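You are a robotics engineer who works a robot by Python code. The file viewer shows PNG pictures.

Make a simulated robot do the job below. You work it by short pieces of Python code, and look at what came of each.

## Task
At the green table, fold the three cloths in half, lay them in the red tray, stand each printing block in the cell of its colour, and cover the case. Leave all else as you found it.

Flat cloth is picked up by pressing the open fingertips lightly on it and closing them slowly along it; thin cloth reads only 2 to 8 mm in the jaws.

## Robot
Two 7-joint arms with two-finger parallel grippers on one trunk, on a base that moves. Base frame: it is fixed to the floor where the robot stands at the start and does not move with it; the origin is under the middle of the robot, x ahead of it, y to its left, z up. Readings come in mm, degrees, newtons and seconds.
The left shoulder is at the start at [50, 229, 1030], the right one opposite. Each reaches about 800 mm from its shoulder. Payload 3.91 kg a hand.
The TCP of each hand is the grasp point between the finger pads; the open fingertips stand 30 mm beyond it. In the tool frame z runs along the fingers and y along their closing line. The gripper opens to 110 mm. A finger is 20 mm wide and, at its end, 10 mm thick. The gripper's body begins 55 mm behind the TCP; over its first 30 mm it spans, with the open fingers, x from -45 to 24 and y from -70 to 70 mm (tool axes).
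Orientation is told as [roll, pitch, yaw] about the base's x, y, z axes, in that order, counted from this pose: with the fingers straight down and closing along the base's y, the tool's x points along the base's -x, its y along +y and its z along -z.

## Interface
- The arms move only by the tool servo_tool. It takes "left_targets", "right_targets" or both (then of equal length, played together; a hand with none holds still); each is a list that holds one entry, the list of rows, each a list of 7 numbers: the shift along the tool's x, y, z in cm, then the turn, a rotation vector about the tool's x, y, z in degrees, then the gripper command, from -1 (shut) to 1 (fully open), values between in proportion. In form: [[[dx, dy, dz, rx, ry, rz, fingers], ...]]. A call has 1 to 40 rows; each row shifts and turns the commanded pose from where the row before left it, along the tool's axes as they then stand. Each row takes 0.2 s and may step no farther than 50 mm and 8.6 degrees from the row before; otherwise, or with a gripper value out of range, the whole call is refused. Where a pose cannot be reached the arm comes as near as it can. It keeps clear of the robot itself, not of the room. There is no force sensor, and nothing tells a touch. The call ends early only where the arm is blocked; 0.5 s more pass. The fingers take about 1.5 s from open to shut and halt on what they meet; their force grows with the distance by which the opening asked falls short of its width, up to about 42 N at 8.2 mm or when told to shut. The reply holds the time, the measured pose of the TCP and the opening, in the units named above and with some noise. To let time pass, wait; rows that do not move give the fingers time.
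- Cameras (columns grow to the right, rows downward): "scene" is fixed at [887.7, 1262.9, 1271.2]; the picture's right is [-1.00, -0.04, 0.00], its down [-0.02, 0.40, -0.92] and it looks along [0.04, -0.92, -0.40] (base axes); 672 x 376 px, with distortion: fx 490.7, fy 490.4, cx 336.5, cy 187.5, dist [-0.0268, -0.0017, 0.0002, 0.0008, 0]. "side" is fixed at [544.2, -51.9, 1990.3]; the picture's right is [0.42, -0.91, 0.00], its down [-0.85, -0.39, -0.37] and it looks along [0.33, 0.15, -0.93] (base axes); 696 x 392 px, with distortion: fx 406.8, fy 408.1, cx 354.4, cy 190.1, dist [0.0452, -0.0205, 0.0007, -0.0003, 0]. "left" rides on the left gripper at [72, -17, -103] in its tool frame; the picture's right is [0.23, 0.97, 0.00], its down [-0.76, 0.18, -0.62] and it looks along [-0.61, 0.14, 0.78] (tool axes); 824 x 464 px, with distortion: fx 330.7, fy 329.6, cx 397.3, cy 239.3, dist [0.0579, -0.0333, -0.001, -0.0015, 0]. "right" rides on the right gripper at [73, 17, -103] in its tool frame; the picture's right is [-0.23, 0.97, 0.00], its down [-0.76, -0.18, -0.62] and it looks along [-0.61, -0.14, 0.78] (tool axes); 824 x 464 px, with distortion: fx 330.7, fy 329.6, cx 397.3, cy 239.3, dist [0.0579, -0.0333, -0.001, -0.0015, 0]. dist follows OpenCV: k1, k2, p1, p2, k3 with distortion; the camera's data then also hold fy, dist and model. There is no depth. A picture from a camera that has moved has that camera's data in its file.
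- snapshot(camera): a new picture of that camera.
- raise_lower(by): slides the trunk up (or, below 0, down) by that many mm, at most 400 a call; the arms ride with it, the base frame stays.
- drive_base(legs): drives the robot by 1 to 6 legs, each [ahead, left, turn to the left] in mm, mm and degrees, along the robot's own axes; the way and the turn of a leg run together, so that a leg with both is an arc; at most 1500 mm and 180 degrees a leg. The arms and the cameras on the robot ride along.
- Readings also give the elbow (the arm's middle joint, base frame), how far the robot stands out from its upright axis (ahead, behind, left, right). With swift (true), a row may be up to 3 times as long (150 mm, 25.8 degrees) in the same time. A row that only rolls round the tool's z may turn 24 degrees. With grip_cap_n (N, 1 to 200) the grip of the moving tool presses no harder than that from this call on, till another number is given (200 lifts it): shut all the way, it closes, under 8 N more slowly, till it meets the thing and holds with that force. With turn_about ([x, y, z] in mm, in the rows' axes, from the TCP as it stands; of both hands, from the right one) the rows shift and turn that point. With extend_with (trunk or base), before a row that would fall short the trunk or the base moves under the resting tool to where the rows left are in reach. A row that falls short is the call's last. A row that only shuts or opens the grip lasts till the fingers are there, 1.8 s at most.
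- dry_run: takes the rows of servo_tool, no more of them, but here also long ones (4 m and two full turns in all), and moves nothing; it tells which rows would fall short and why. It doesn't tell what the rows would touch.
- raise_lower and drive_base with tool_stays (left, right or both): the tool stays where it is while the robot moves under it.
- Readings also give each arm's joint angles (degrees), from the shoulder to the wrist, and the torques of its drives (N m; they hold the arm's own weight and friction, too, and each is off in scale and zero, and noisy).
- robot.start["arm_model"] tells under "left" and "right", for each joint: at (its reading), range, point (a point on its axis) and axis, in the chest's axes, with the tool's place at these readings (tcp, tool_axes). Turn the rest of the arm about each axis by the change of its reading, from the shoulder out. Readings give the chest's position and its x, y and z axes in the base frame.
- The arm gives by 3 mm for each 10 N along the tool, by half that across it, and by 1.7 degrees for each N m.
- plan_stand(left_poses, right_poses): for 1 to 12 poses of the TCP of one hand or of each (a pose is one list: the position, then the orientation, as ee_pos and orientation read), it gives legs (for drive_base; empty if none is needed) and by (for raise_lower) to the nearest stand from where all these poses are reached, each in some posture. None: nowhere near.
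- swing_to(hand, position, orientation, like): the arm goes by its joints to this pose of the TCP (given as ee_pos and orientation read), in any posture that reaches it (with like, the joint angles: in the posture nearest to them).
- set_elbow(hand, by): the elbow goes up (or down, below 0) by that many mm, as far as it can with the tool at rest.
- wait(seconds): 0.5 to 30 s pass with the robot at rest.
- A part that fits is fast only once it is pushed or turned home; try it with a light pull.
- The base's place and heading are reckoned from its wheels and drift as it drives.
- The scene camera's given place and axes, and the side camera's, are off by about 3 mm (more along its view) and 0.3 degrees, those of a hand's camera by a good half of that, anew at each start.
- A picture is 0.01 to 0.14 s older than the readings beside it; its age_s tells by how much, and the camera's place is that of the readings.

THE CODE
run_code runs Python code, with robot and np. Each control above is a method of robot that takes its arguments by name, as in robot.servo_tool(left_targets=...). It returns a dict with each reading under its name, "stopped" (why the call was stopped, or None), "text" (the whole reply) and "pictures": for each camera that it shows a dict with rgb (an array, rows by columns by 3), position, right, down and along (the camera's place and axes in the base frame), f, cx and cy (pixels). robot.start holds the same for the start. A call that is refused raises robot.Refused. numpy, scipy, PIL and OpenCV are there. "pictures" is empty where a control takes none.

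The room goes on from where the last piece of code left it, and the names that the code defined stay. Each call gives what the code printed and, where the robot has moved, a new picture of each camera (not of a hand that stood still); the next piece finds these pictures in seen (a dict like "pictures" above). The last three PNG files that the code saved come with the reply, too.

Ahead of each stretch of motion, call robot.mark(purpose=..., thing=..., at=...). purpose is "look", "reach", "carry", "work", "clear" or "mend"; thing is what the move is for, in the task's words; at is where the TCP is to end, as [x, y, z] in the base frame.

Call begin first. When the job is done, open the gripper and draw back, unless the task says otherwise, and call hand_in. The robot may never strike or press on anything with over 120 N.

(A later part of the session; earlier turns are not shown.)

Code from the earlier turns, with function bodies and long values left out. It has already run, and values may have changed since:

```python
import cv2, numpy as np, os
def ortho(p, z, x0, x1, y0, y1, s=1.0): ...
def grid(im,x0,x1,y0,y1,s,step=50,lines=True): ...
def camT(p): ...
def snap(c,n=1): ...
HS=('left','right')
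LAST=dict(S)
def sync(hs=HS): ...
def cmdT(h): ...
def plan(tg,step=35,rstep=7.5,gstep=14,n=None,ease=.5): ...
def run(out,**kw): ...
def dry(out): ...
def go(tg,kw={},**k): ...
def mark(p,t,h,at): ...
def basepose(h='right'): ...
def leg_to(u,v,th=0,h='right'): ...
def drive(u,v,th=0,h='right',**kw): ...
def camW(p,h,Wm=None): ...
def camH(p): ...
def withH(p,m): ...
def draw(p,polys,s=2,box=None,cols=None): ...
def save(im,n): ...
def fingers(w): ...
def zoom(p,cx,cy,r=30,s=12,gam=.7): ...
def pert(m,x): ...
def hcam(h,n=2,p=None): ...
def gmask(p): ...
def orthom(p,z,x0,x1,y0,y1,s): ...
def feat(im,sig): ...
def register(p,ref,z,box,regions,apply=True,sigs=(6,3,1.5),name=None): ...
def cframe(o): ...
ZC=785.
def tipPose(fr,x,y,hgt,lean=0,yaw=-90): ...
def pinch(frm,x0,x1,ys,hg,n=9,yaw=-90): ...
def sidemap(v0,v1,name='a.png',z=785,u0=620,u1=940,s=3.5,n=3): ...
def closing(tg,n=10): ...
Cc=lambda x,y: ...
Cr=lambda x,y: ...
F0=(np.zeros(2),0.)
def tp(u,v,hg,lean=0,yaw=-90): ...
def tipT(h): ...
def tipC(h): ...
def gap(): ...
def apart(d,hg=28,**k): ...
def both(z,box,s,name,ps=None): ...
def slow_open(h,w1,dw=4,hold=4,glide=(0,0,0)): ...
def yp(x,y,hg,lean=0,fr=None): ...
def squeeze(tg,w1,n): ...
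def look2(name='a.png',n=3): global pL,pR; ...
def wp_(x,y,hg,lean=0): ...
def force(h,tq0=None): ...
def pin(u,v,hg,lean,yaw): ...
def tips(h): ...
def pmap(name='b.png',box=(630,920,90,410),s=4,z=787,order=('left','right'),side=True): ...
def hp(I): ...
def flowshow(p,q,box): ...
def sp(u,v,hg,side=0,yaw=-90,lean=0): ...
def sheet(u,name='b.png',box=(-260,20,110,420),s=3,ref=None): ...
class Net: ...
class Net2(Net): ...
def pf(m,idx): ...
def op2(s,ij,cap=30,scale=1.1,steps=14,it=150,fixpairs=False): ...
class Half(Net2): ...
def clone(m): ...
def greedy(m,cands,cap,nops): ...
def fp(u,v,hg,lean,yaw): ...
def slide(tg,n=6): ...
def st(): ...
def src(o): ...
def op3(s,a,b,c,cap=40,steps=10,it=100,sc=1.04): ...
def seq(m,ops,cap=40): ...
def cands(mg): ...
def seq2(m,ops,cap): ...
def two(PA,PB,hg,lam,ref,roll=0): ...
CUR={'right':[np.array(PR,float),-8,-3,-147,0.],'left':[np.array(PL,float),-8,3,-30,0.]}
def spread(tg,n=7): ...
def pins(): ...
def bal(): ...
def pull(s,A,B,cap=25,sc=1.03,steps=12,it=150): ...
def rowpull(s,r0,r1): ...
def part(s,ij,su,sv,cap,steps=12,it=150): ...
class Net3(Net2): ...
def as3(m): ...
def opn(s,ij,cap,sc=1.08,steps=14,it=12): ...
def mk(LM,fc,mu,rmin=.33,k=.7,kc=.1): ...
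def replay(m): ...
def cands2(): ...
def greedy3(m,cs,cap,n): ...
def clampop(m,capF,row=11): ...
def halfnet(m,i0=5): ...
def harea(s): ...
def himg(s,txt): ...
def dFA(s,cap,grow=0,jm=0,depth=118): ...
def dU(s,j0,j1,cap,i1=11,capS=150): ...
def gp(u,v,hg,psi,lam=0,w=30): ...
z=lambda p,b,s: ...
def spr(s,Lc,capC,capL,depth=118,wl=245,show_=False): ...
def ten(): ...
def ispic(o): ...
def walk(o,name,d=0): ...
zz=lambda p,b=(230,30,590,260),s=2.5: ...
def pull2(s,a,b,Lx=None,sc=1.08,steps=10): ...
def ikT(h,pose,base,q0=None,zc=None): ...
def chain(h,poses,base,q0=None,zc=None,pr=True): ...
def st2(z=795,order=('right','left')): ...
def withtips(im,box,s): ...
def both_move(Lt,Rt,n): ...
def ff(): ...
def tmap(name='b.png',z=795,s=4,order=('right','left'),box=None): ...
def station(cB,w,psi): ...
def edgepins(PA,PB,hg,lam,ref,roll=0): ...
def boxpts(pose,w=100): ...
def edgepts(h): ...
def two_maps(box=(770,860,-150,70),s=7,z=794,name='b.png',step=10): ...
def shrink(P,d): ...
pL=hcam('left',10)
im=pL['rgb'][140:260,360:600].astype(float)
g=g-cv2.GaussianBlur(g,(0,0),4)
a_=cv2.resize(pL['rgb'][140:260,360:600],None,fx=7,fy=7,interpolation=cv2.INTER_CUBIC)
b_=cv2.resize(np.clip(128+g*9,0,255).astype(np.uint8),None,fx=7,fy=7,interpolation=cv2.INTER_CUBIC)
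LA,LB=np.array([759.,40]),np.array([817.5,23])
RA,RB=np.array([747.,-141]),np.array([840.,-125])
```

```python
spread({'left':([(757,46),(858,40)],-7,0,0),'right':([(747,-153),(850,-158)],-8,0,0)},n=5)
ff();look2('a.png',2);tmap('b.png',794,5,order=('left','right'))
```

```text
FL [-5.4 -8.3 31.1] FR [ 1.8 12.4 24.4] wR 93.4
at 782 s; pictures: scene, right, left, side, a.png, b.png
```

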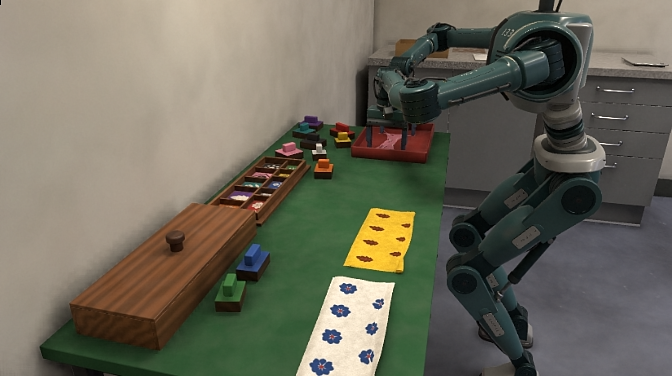

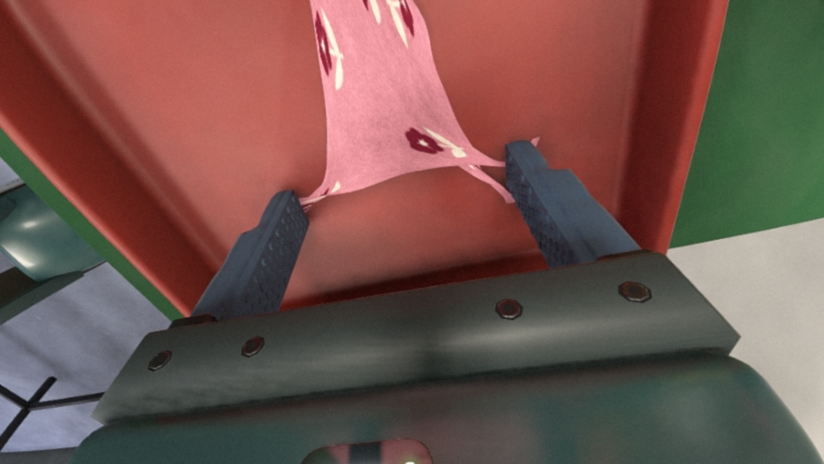

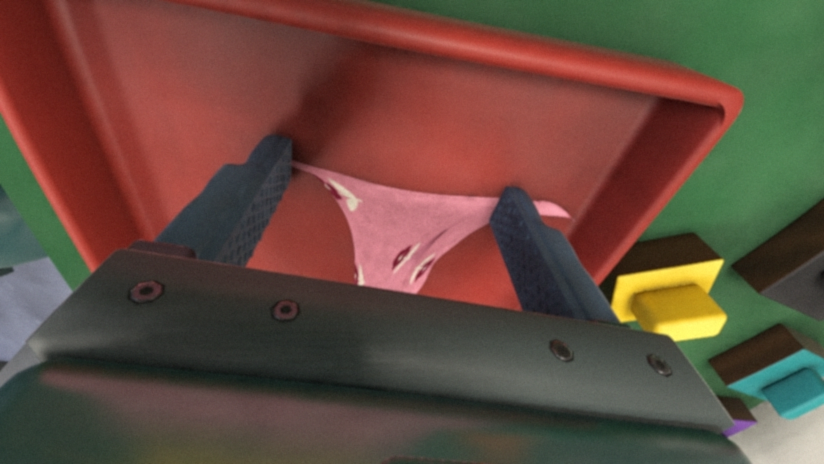

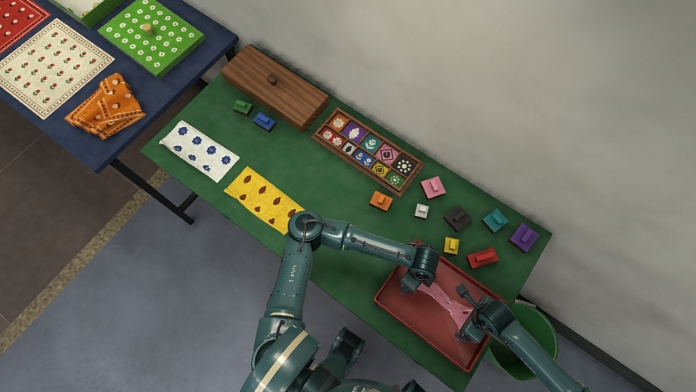

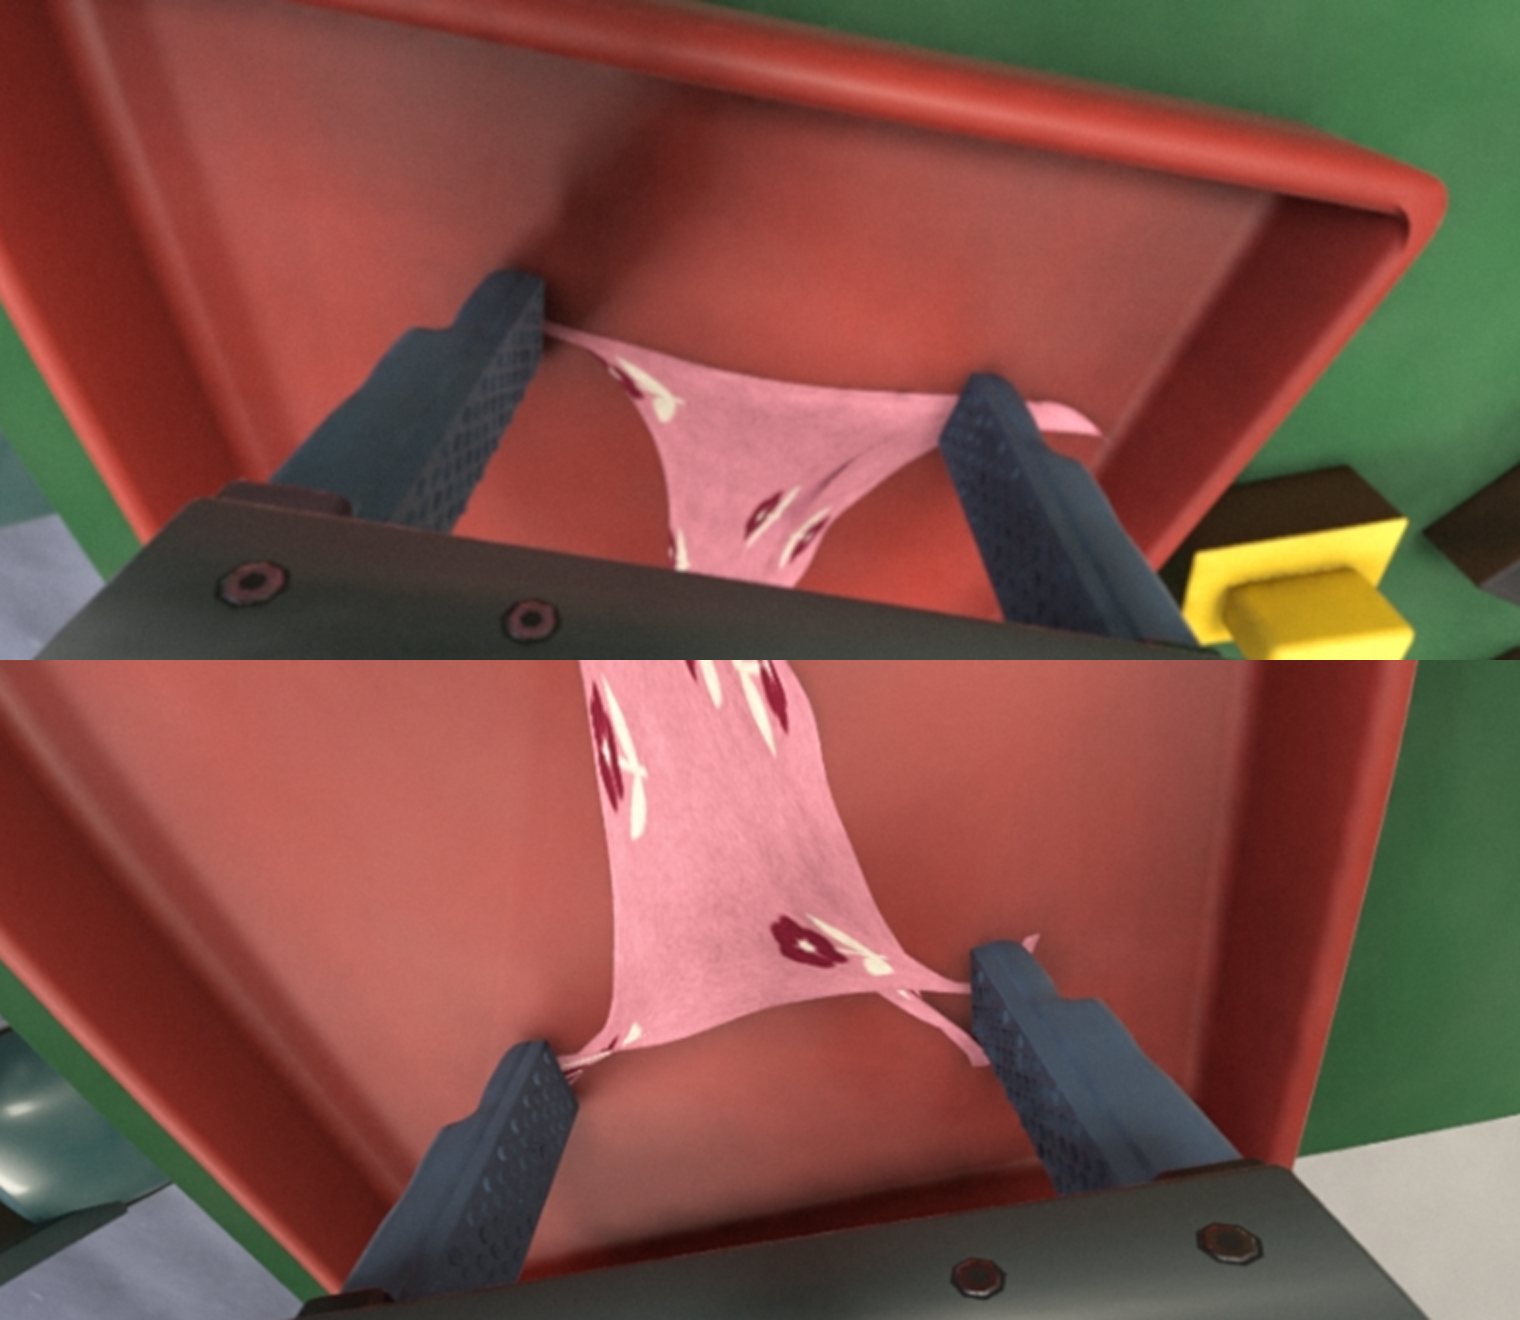

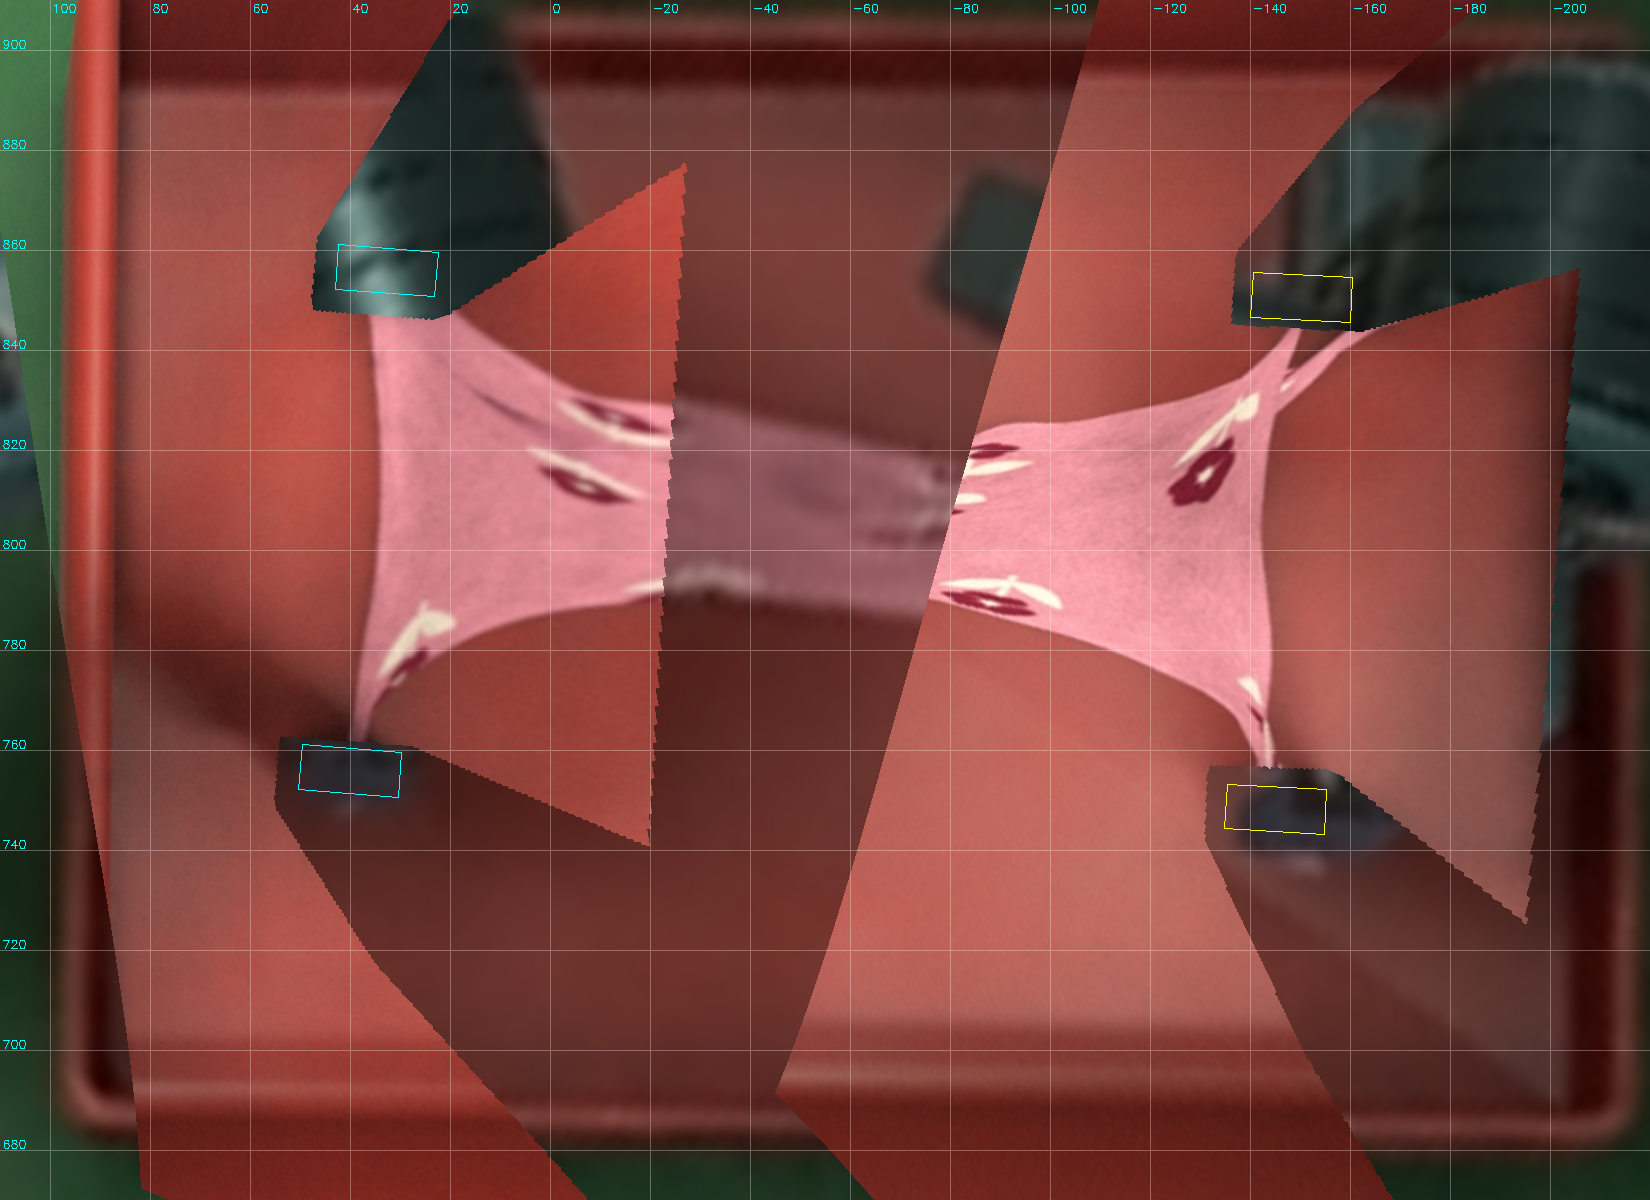

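```python
spread({'left':([(754,57),(853,53)],-8,0,0),'right':([(747,-164),(848,-167)],-9,0,0)},n=5)
ff();look2('c.png',2)
a={h:np.array(sorted([np.mean(q,0)[:2] for q in tips(h)],key=lambda x:x[0])) for h in HS};print(a)
```

```text
FL [  1.1 -14.3  30.4] FR [ 2.4 22.5 23.5] wR 92.0
{'left': array([[754.9,  48.7],
       [853.7,  44.3]]), 'right': array([[ 748.4, -151.8],
       [ 849.3, -155.5]])}
at 784 s; pictures: scene, right, left, side, c.png
```

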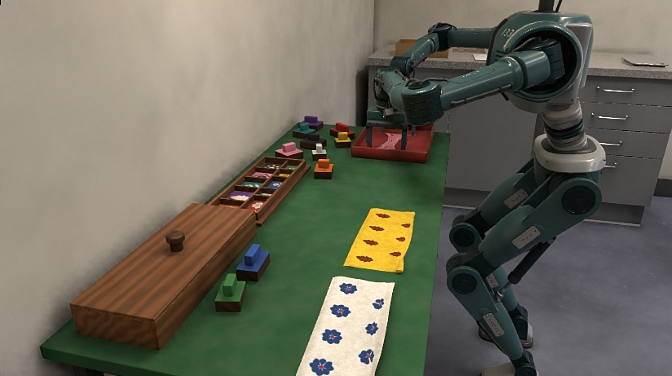

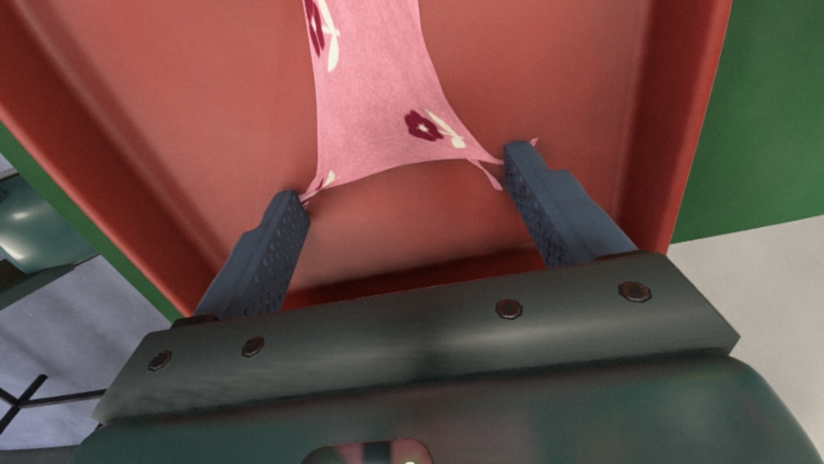

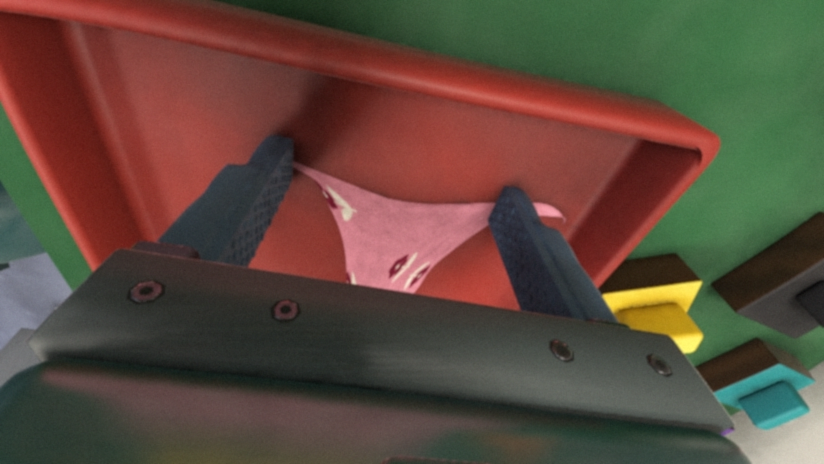

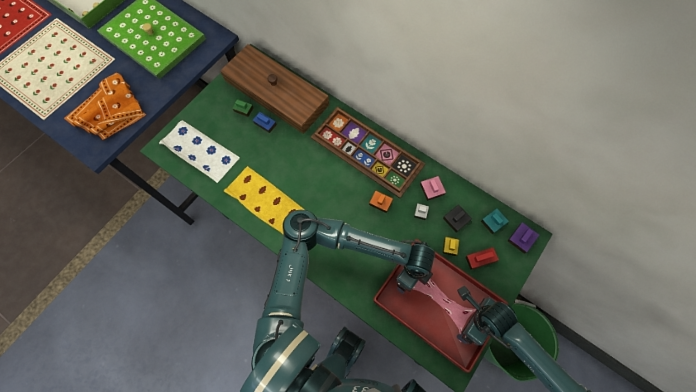

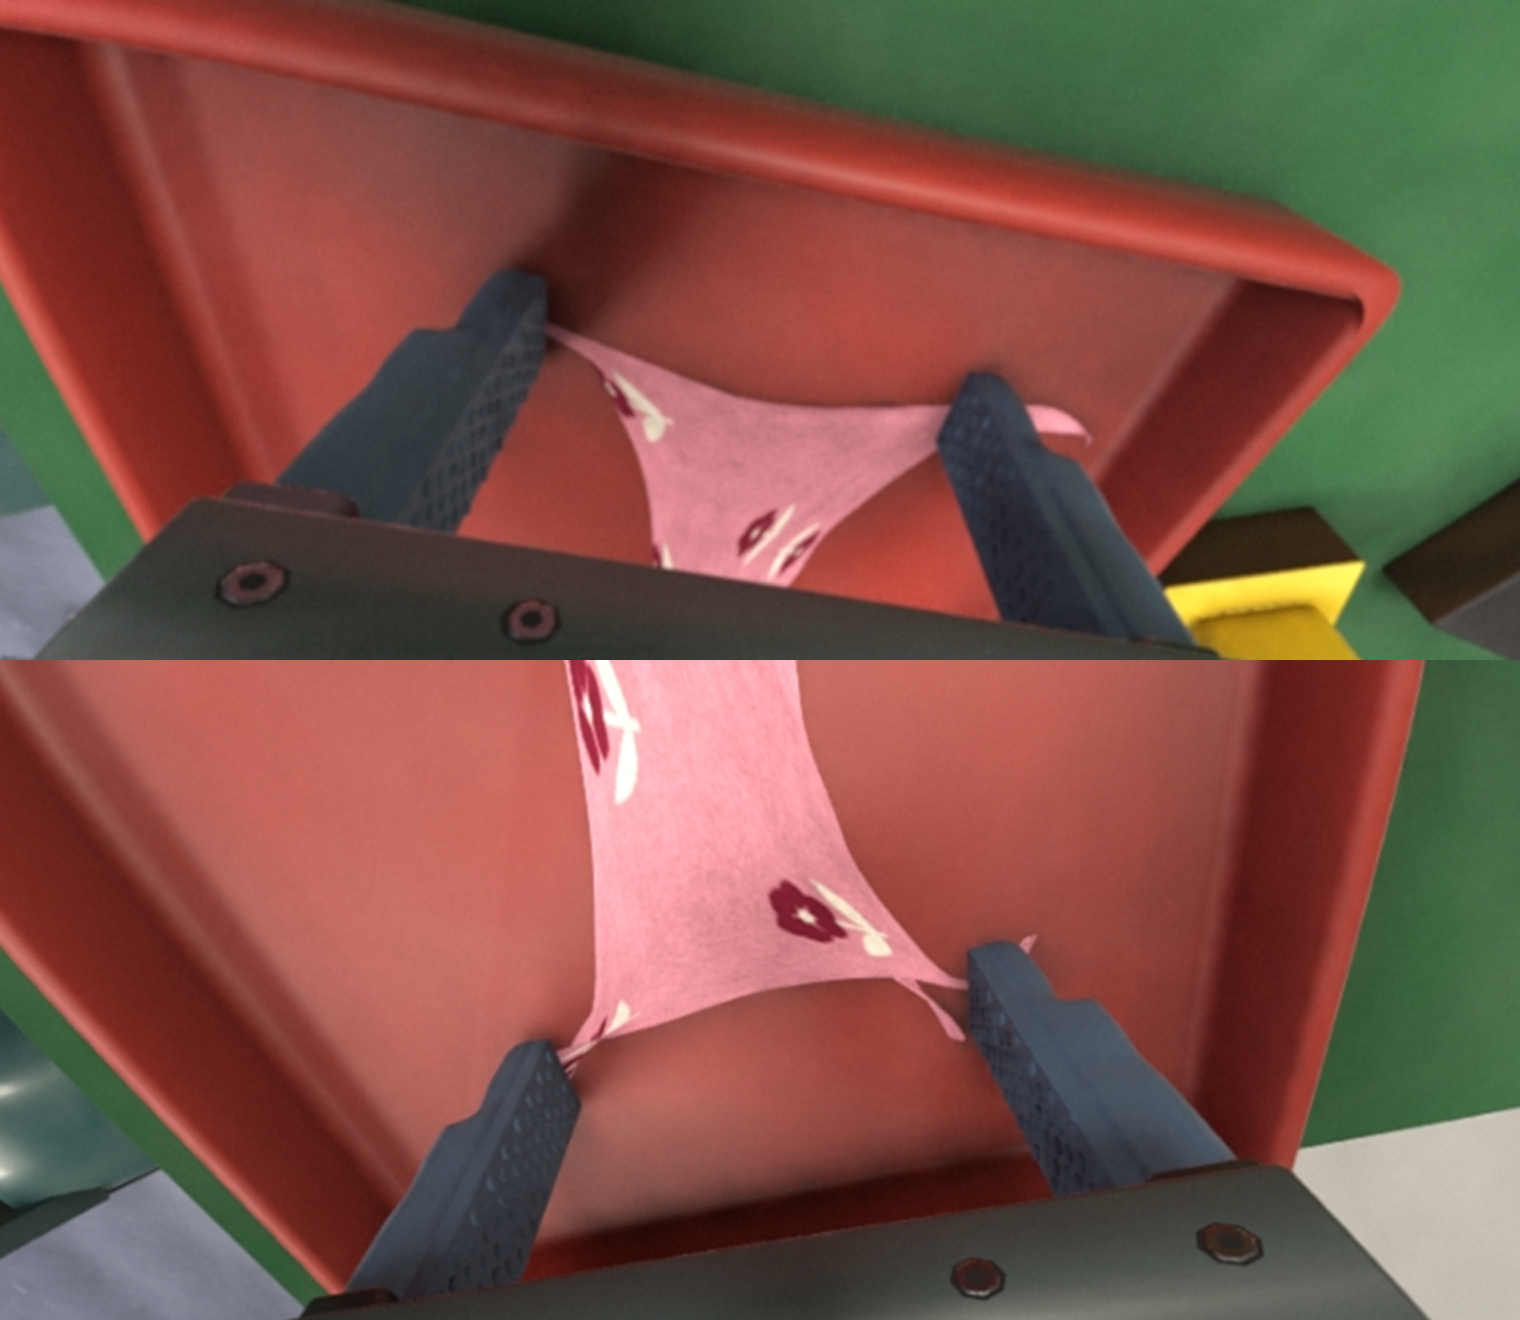

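```python
spread({'left':([(754,63),(852,59)],-8,0,0),'right':([(747,-170),(848,-173)],-9,0,0)},n=4)
ff();look2('c.png',2)
a={h:np.array(sorted([np.mean(q,0)[:2] for q in tips(h)],key=lambda x:x[0])) for h in HS};print(a)
L1,R1=shrink(a['left'],2)+[0,-6],shrink(a['right'],2)+[0,6]
mark('clear','pink cloth','left',[790,60,880])
spread({'left':(L1,0,0,0),'right':(R1,0,0,0)},n=3)
go({'left':[two(*L1,12,0,-90),two(*L1,28,0,-90),gp(795,52,62,-90,0,70)],'right':[two(*R1,12,0,-90),two(*R1,28,0,-90),gp(792,-160,62,-90,0,70)]},step=16,gstep=12,ease=.3)
look2('a.png',3);tmap('b.png',794,5,order=('left','right'))
```

```text
FL [  1.3 -15.8  30.2] FR [ 1.7 22.9 24.1] wR 91.8
{'left': array([[754.3,  54.4],
       [852. ,  50. ]]), 'right': array([[ 747.4, -157.9],
       [ 848.2, -161.4]])}
at 788 s; pictures: scene, right, left, side, c.png, a.png, b.png
```

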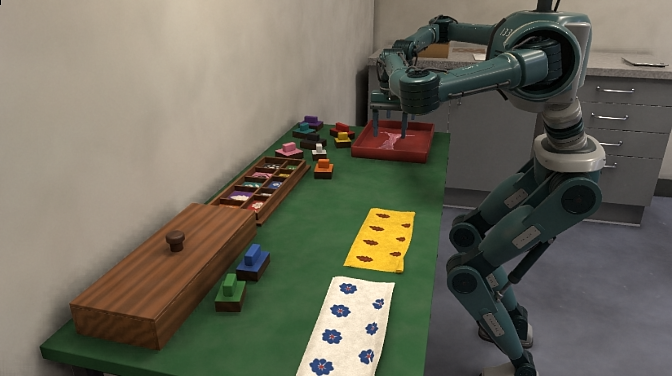

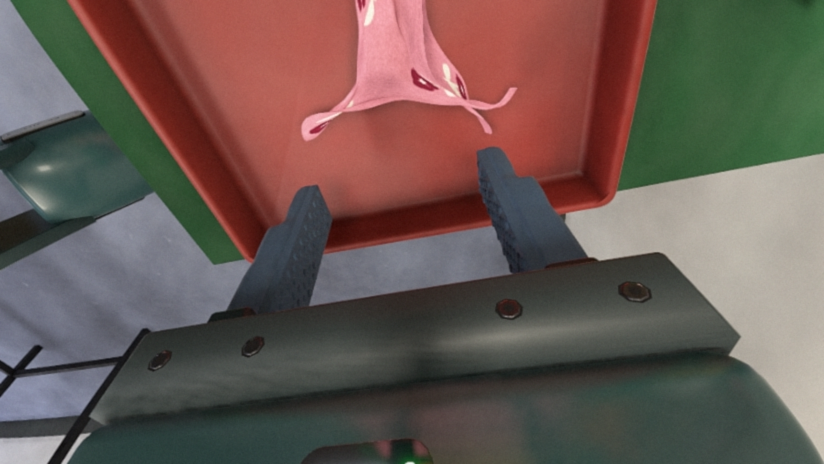

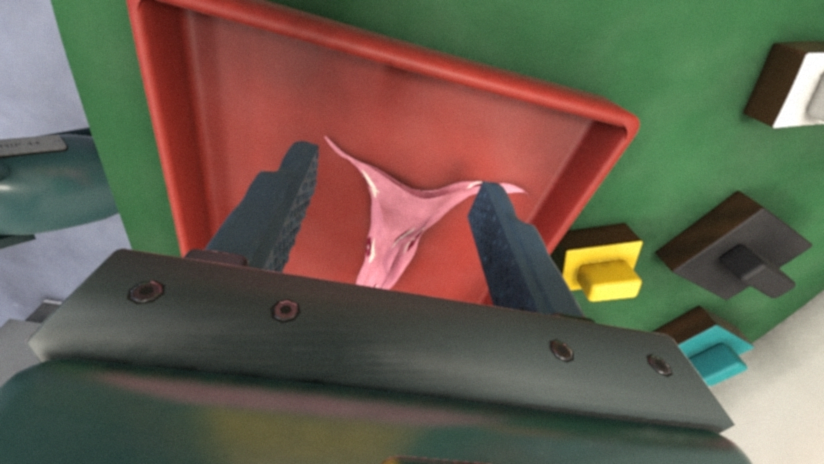

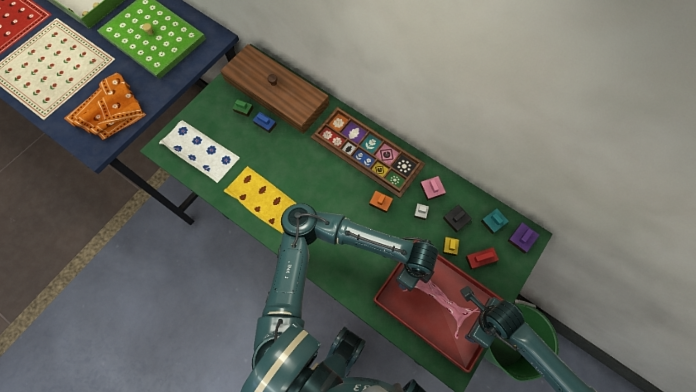

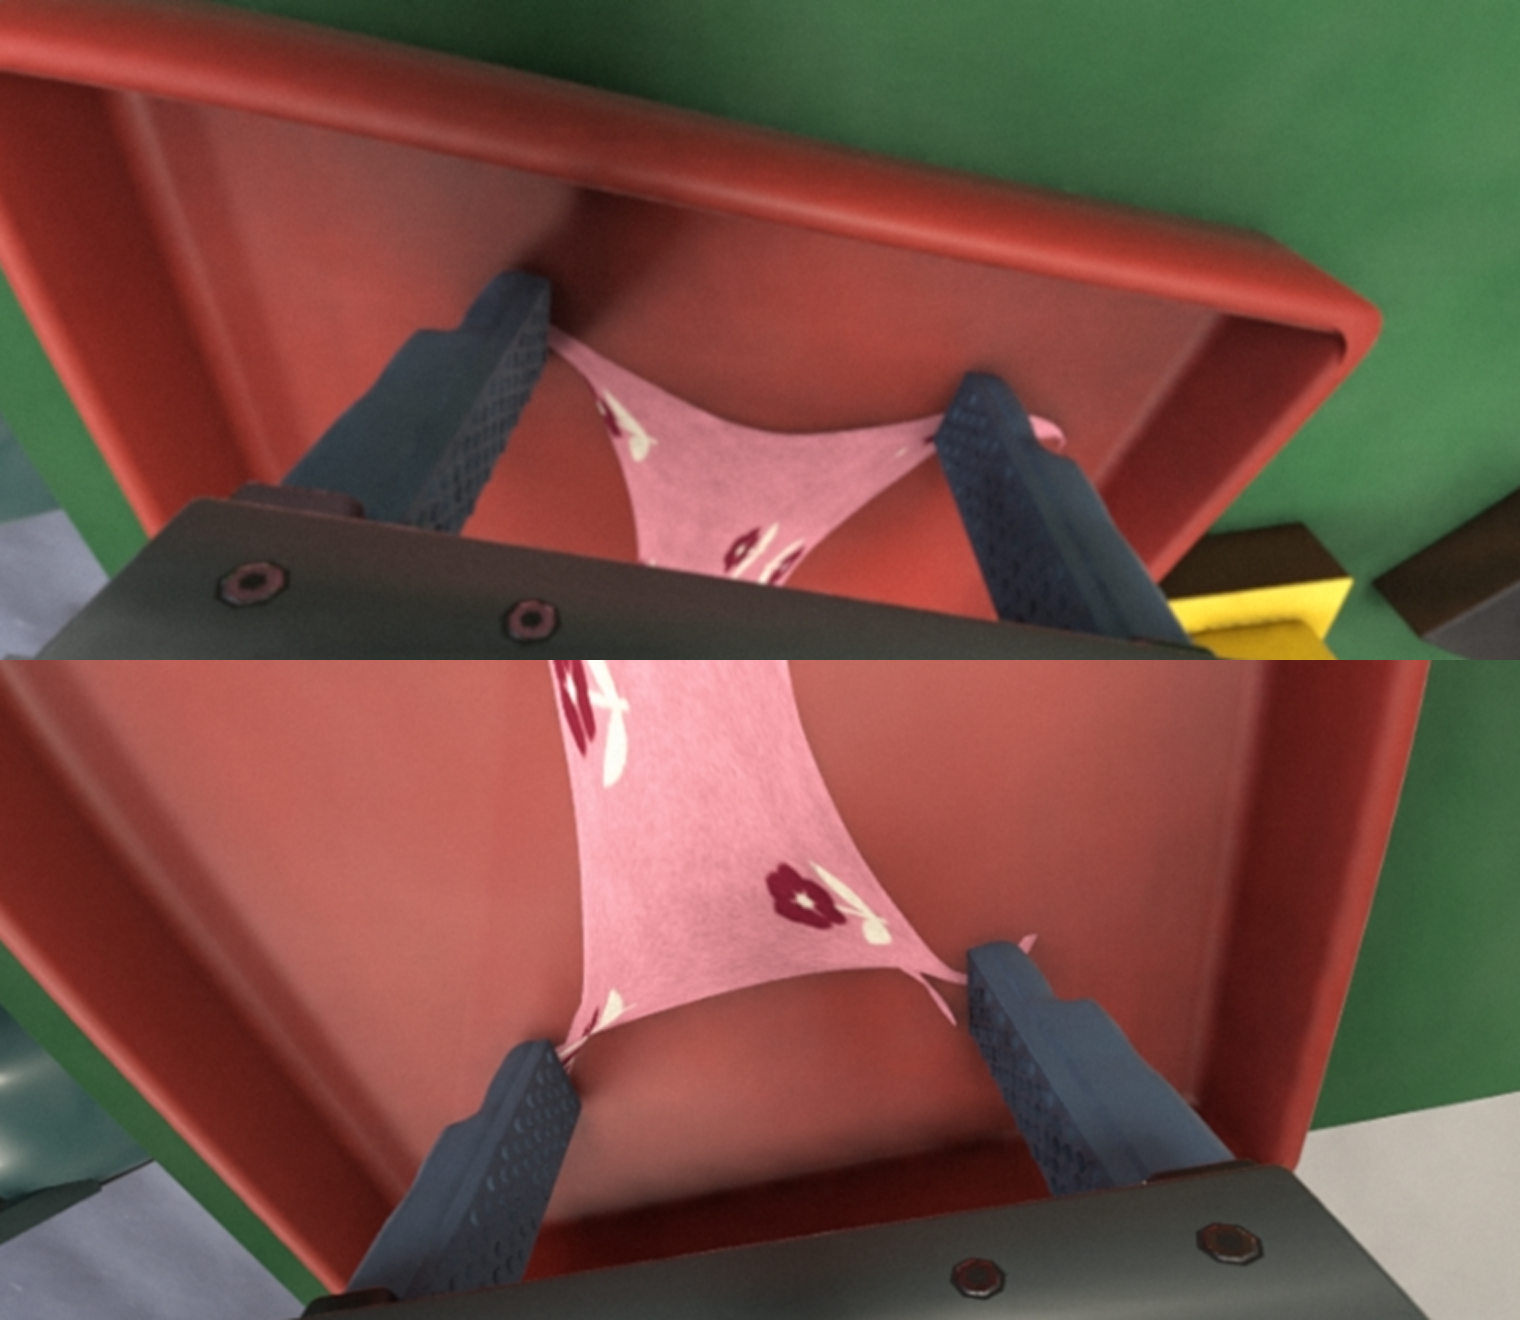

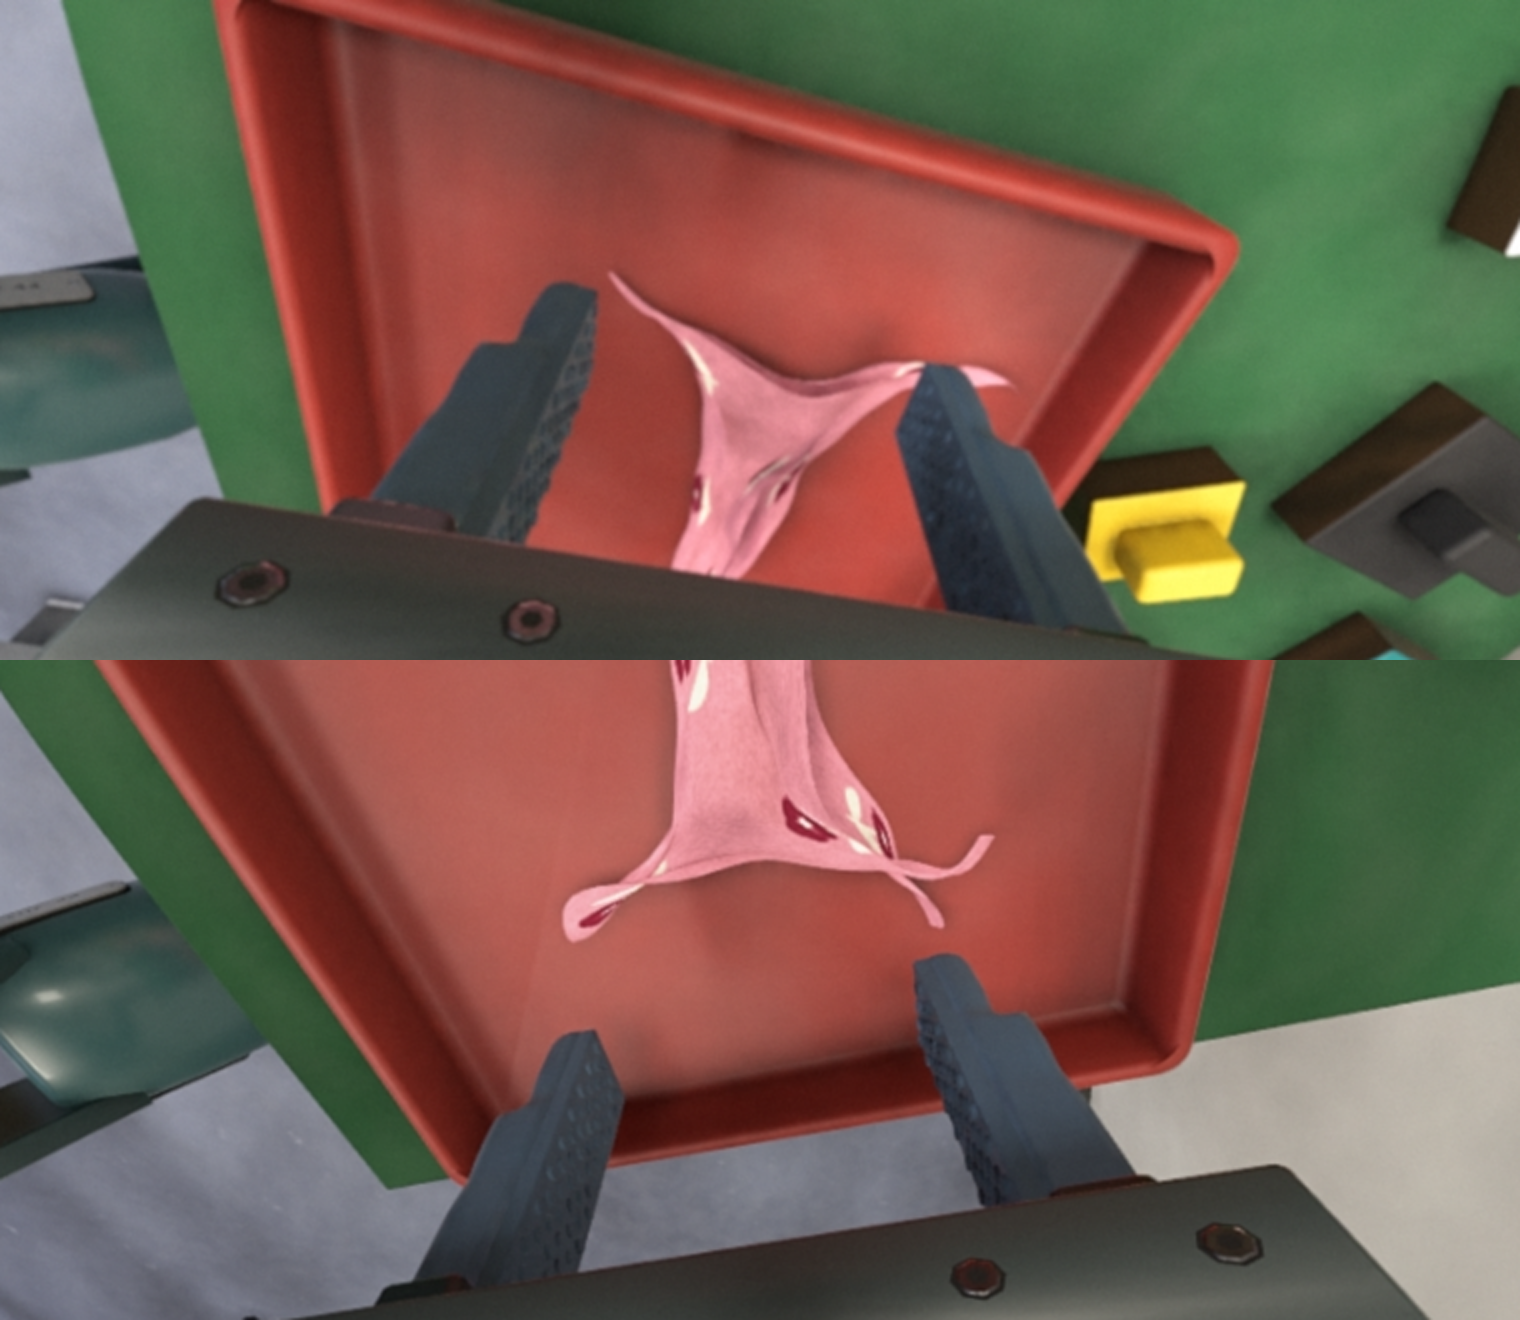

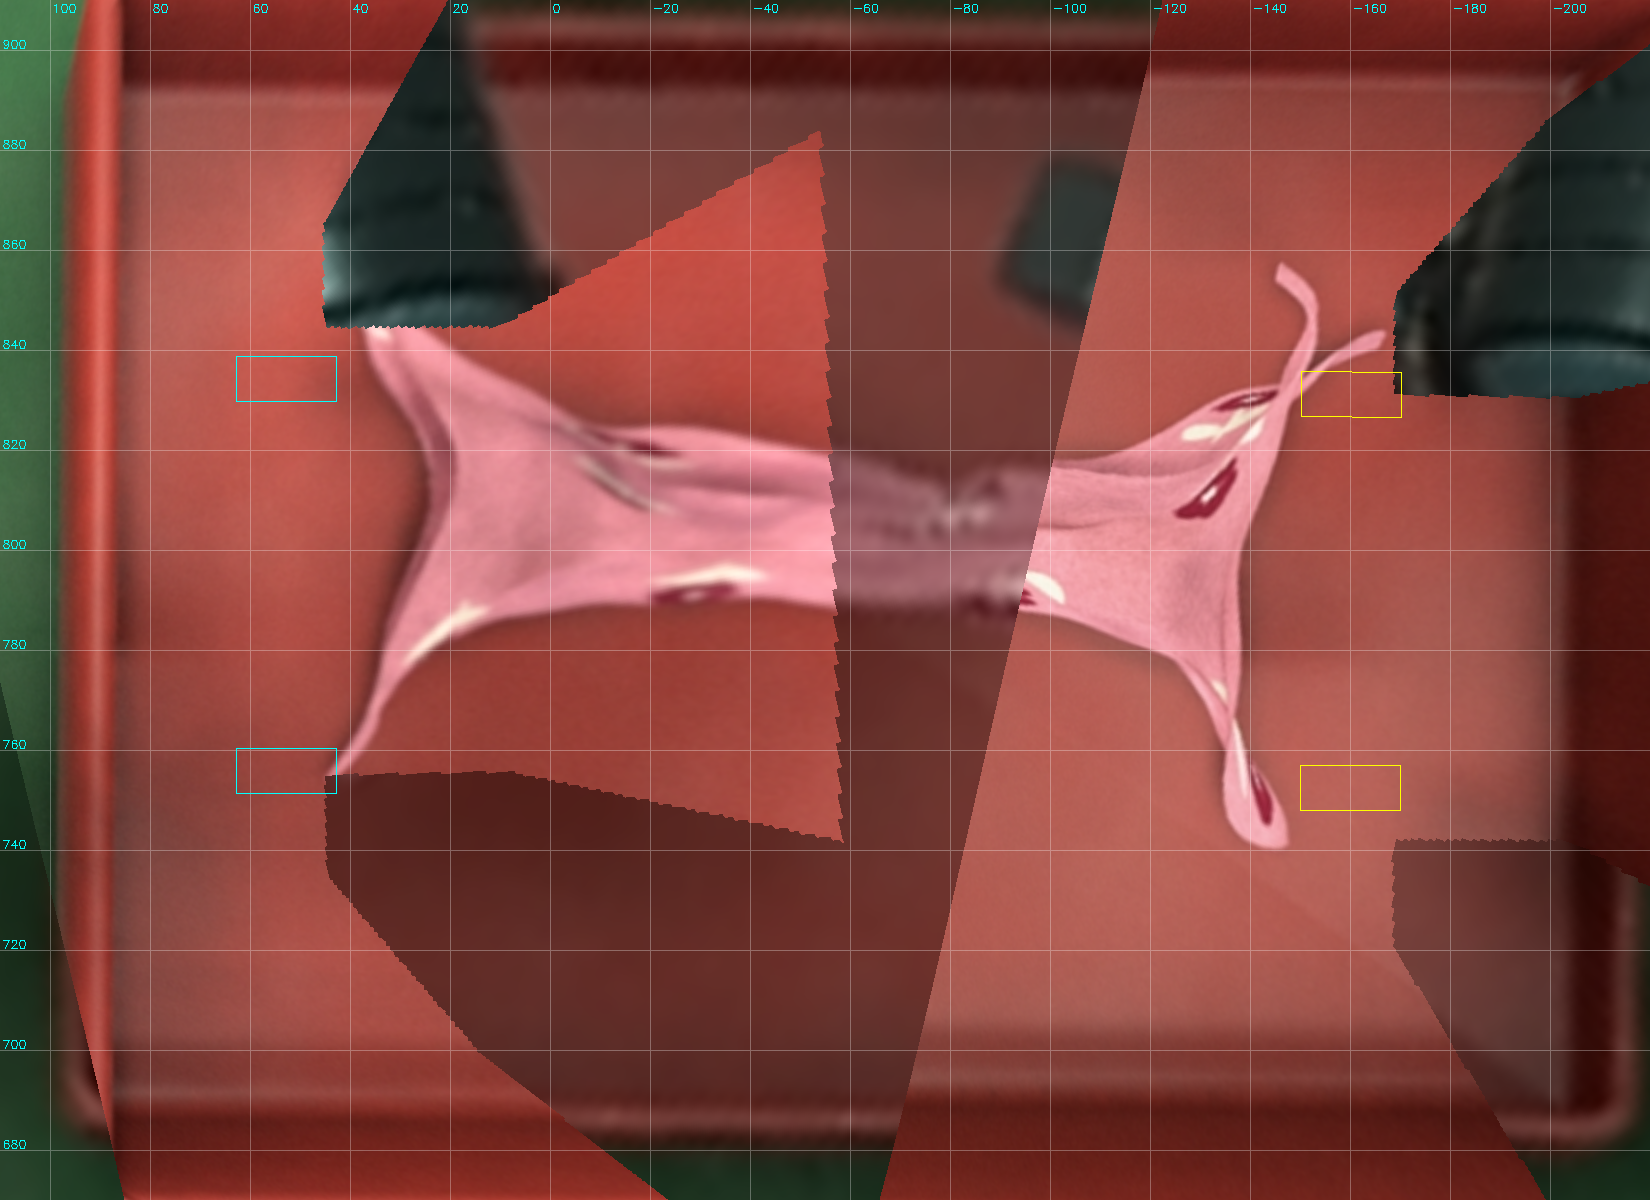

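```python
import linecache,re
ks=sorted([k for k in linecache.cache if re.fullmatch(r'code\d+',k)],key=lambda k:int(k[4:]))
print(len(ks))
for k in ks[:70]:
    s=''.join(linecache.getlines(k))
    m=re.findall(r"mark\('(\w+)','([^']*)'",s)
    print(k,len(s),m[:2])
```

```text
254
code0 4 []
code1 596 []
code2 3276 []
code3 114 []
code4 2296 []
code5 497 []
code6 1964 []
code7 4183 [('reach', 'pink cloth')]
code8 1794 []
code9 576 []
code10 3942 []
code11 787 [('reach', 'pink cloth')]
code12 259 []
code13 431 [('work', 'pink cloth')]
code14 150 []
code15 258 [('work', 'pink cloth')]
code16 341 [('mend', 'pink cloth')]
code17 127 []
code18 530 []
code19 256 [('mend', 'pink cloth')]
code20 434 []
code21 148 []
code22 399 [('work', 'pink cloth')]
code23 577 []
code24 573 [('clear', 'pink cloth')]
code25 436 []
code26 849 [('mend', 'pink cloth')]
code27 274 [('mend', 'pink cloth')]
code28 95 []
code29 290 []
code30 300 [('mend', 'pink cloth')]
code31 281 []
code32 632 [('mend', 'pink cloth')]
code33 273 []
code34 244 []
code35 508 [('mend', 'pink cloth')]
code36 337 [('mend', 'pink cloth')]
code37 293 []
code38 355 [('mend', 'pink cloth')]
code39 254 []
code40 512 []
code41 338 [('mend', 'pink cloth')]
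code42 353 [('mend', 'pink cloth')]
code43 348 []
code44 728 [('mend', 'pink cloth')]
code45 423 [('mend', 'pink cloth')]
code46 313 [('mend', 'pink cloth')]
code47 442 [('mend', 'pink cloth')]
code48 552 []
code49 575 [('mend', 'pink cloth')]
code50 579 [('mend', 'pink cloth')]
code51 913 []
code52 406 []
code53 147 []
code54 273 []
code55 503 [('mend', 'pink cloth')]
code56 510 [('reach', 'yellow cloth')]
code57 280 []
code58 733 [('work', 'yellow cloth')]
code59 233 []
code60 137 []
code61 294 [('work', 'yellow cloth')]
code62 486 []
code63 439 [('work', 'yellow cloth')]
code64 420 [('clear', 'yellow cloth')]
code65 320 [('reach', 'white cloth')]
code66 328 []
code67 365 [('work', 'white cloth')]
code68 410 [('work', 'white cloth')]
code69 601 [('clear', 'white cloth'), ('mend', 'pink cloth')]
at 788 s; pictures: none, as the robot has not moved
```

```python
for base,vc in [((360,480,0),545),((360,700,0),834)]:
    for h,s in(('left',1),('right',-1)):
        chain(h,[gp(700,vc+90*s,70,-90),gp(690,vc+90*s,2,-90),gp(700,vc+90*s,150,-90)],base)
for h,s in(('left',1),('right',-1)):
    chain(h,[tp(850,-57+90*s,150,0),tp(800,-57+90*s,70,15),tp(735,-57+90*s,20,26)],(360,0,0))
sdN=camT(snap('side',8));scN=camT(snap('scene',8))
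box=(650,830,390,990)
save(np.vstack([grid(ortho(sdN,788,*box,3),*box,3,20),grid(ortho(scN,788,*box,3),*box,3,20)]),'a.png');print(ZC,F0)
```

```text
left [700. 635. 885.] [ 77.  48. -79. 129.  84. -96. -10.] 0.0 0.0
left [690. 635. 817.] [ 70.  48. -86. 129.  73. -90. -10.] 0.0 0.0
left [700. 635. 965.] [  87.   46.  -72.  127.   98. -103.   -8.] 0.0 0.0
right [700. 455. 885.] [ 93.  22. -96. 117. -89.  84.   5.] 0.0 0.0
right [690. 455. 817.] [  87.   20. -103.  116.  -99.   79.    7.] 0.0 0.0
right [700. 455. 965.] [101.  22. -88. 115. -78.  91.   4.] 0.0 0.0
left [700. 924. 885.] [ 77.  62. -78. 131.  85. -94. -22.] 0.0 0.0
left [690. 924. 817.] [ 69.  62. -84. 131.  74. -86. -22.] 0.0 0.0
left [700. 924. 965.] [  87.   61.  -72.  129.   99. -103.  -21.] 0.0 0.0
right [700. 744. 885.] [ 93.   8. -95. 106. -89.  85.   8.] 0.0 0.0
right [690. 744. 817.] [  87.    7. -102.  106.  -97.   79.   10.] 0.0 0.0
right [700. 744. 965.] [100.   9. -87. 105. -80.  92.   7.] 0.0 0.0
left [850.  33. 965.] [  89.   15.  -77.   82.   87. -103.  -24.] 0.0 0.0
left [792.  33. 884.] [ 80.  23. -83. 109.  67. -94.  -6.] 0.0 0.0
left [722.  33. 832.] [ 73.  22. -93. 126.  46. -97.  12.] 0.0 0.0
right [ 850. -147.  965.] [100.  35. -92.  92. -82.  93. -33.] 0.0 0.0
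right [ 792. -147.  884.] [  92.   44.  -96.  119. -106.   81.  -13.] 0.0 0.0
right [ 722. -147.  832.] [  82.   47. -103.  138. -134.   83.    6.] 0.0 0.0
785.0 (array([0., 0.]), 0.0)
at 788 s; pictures: a.png
```

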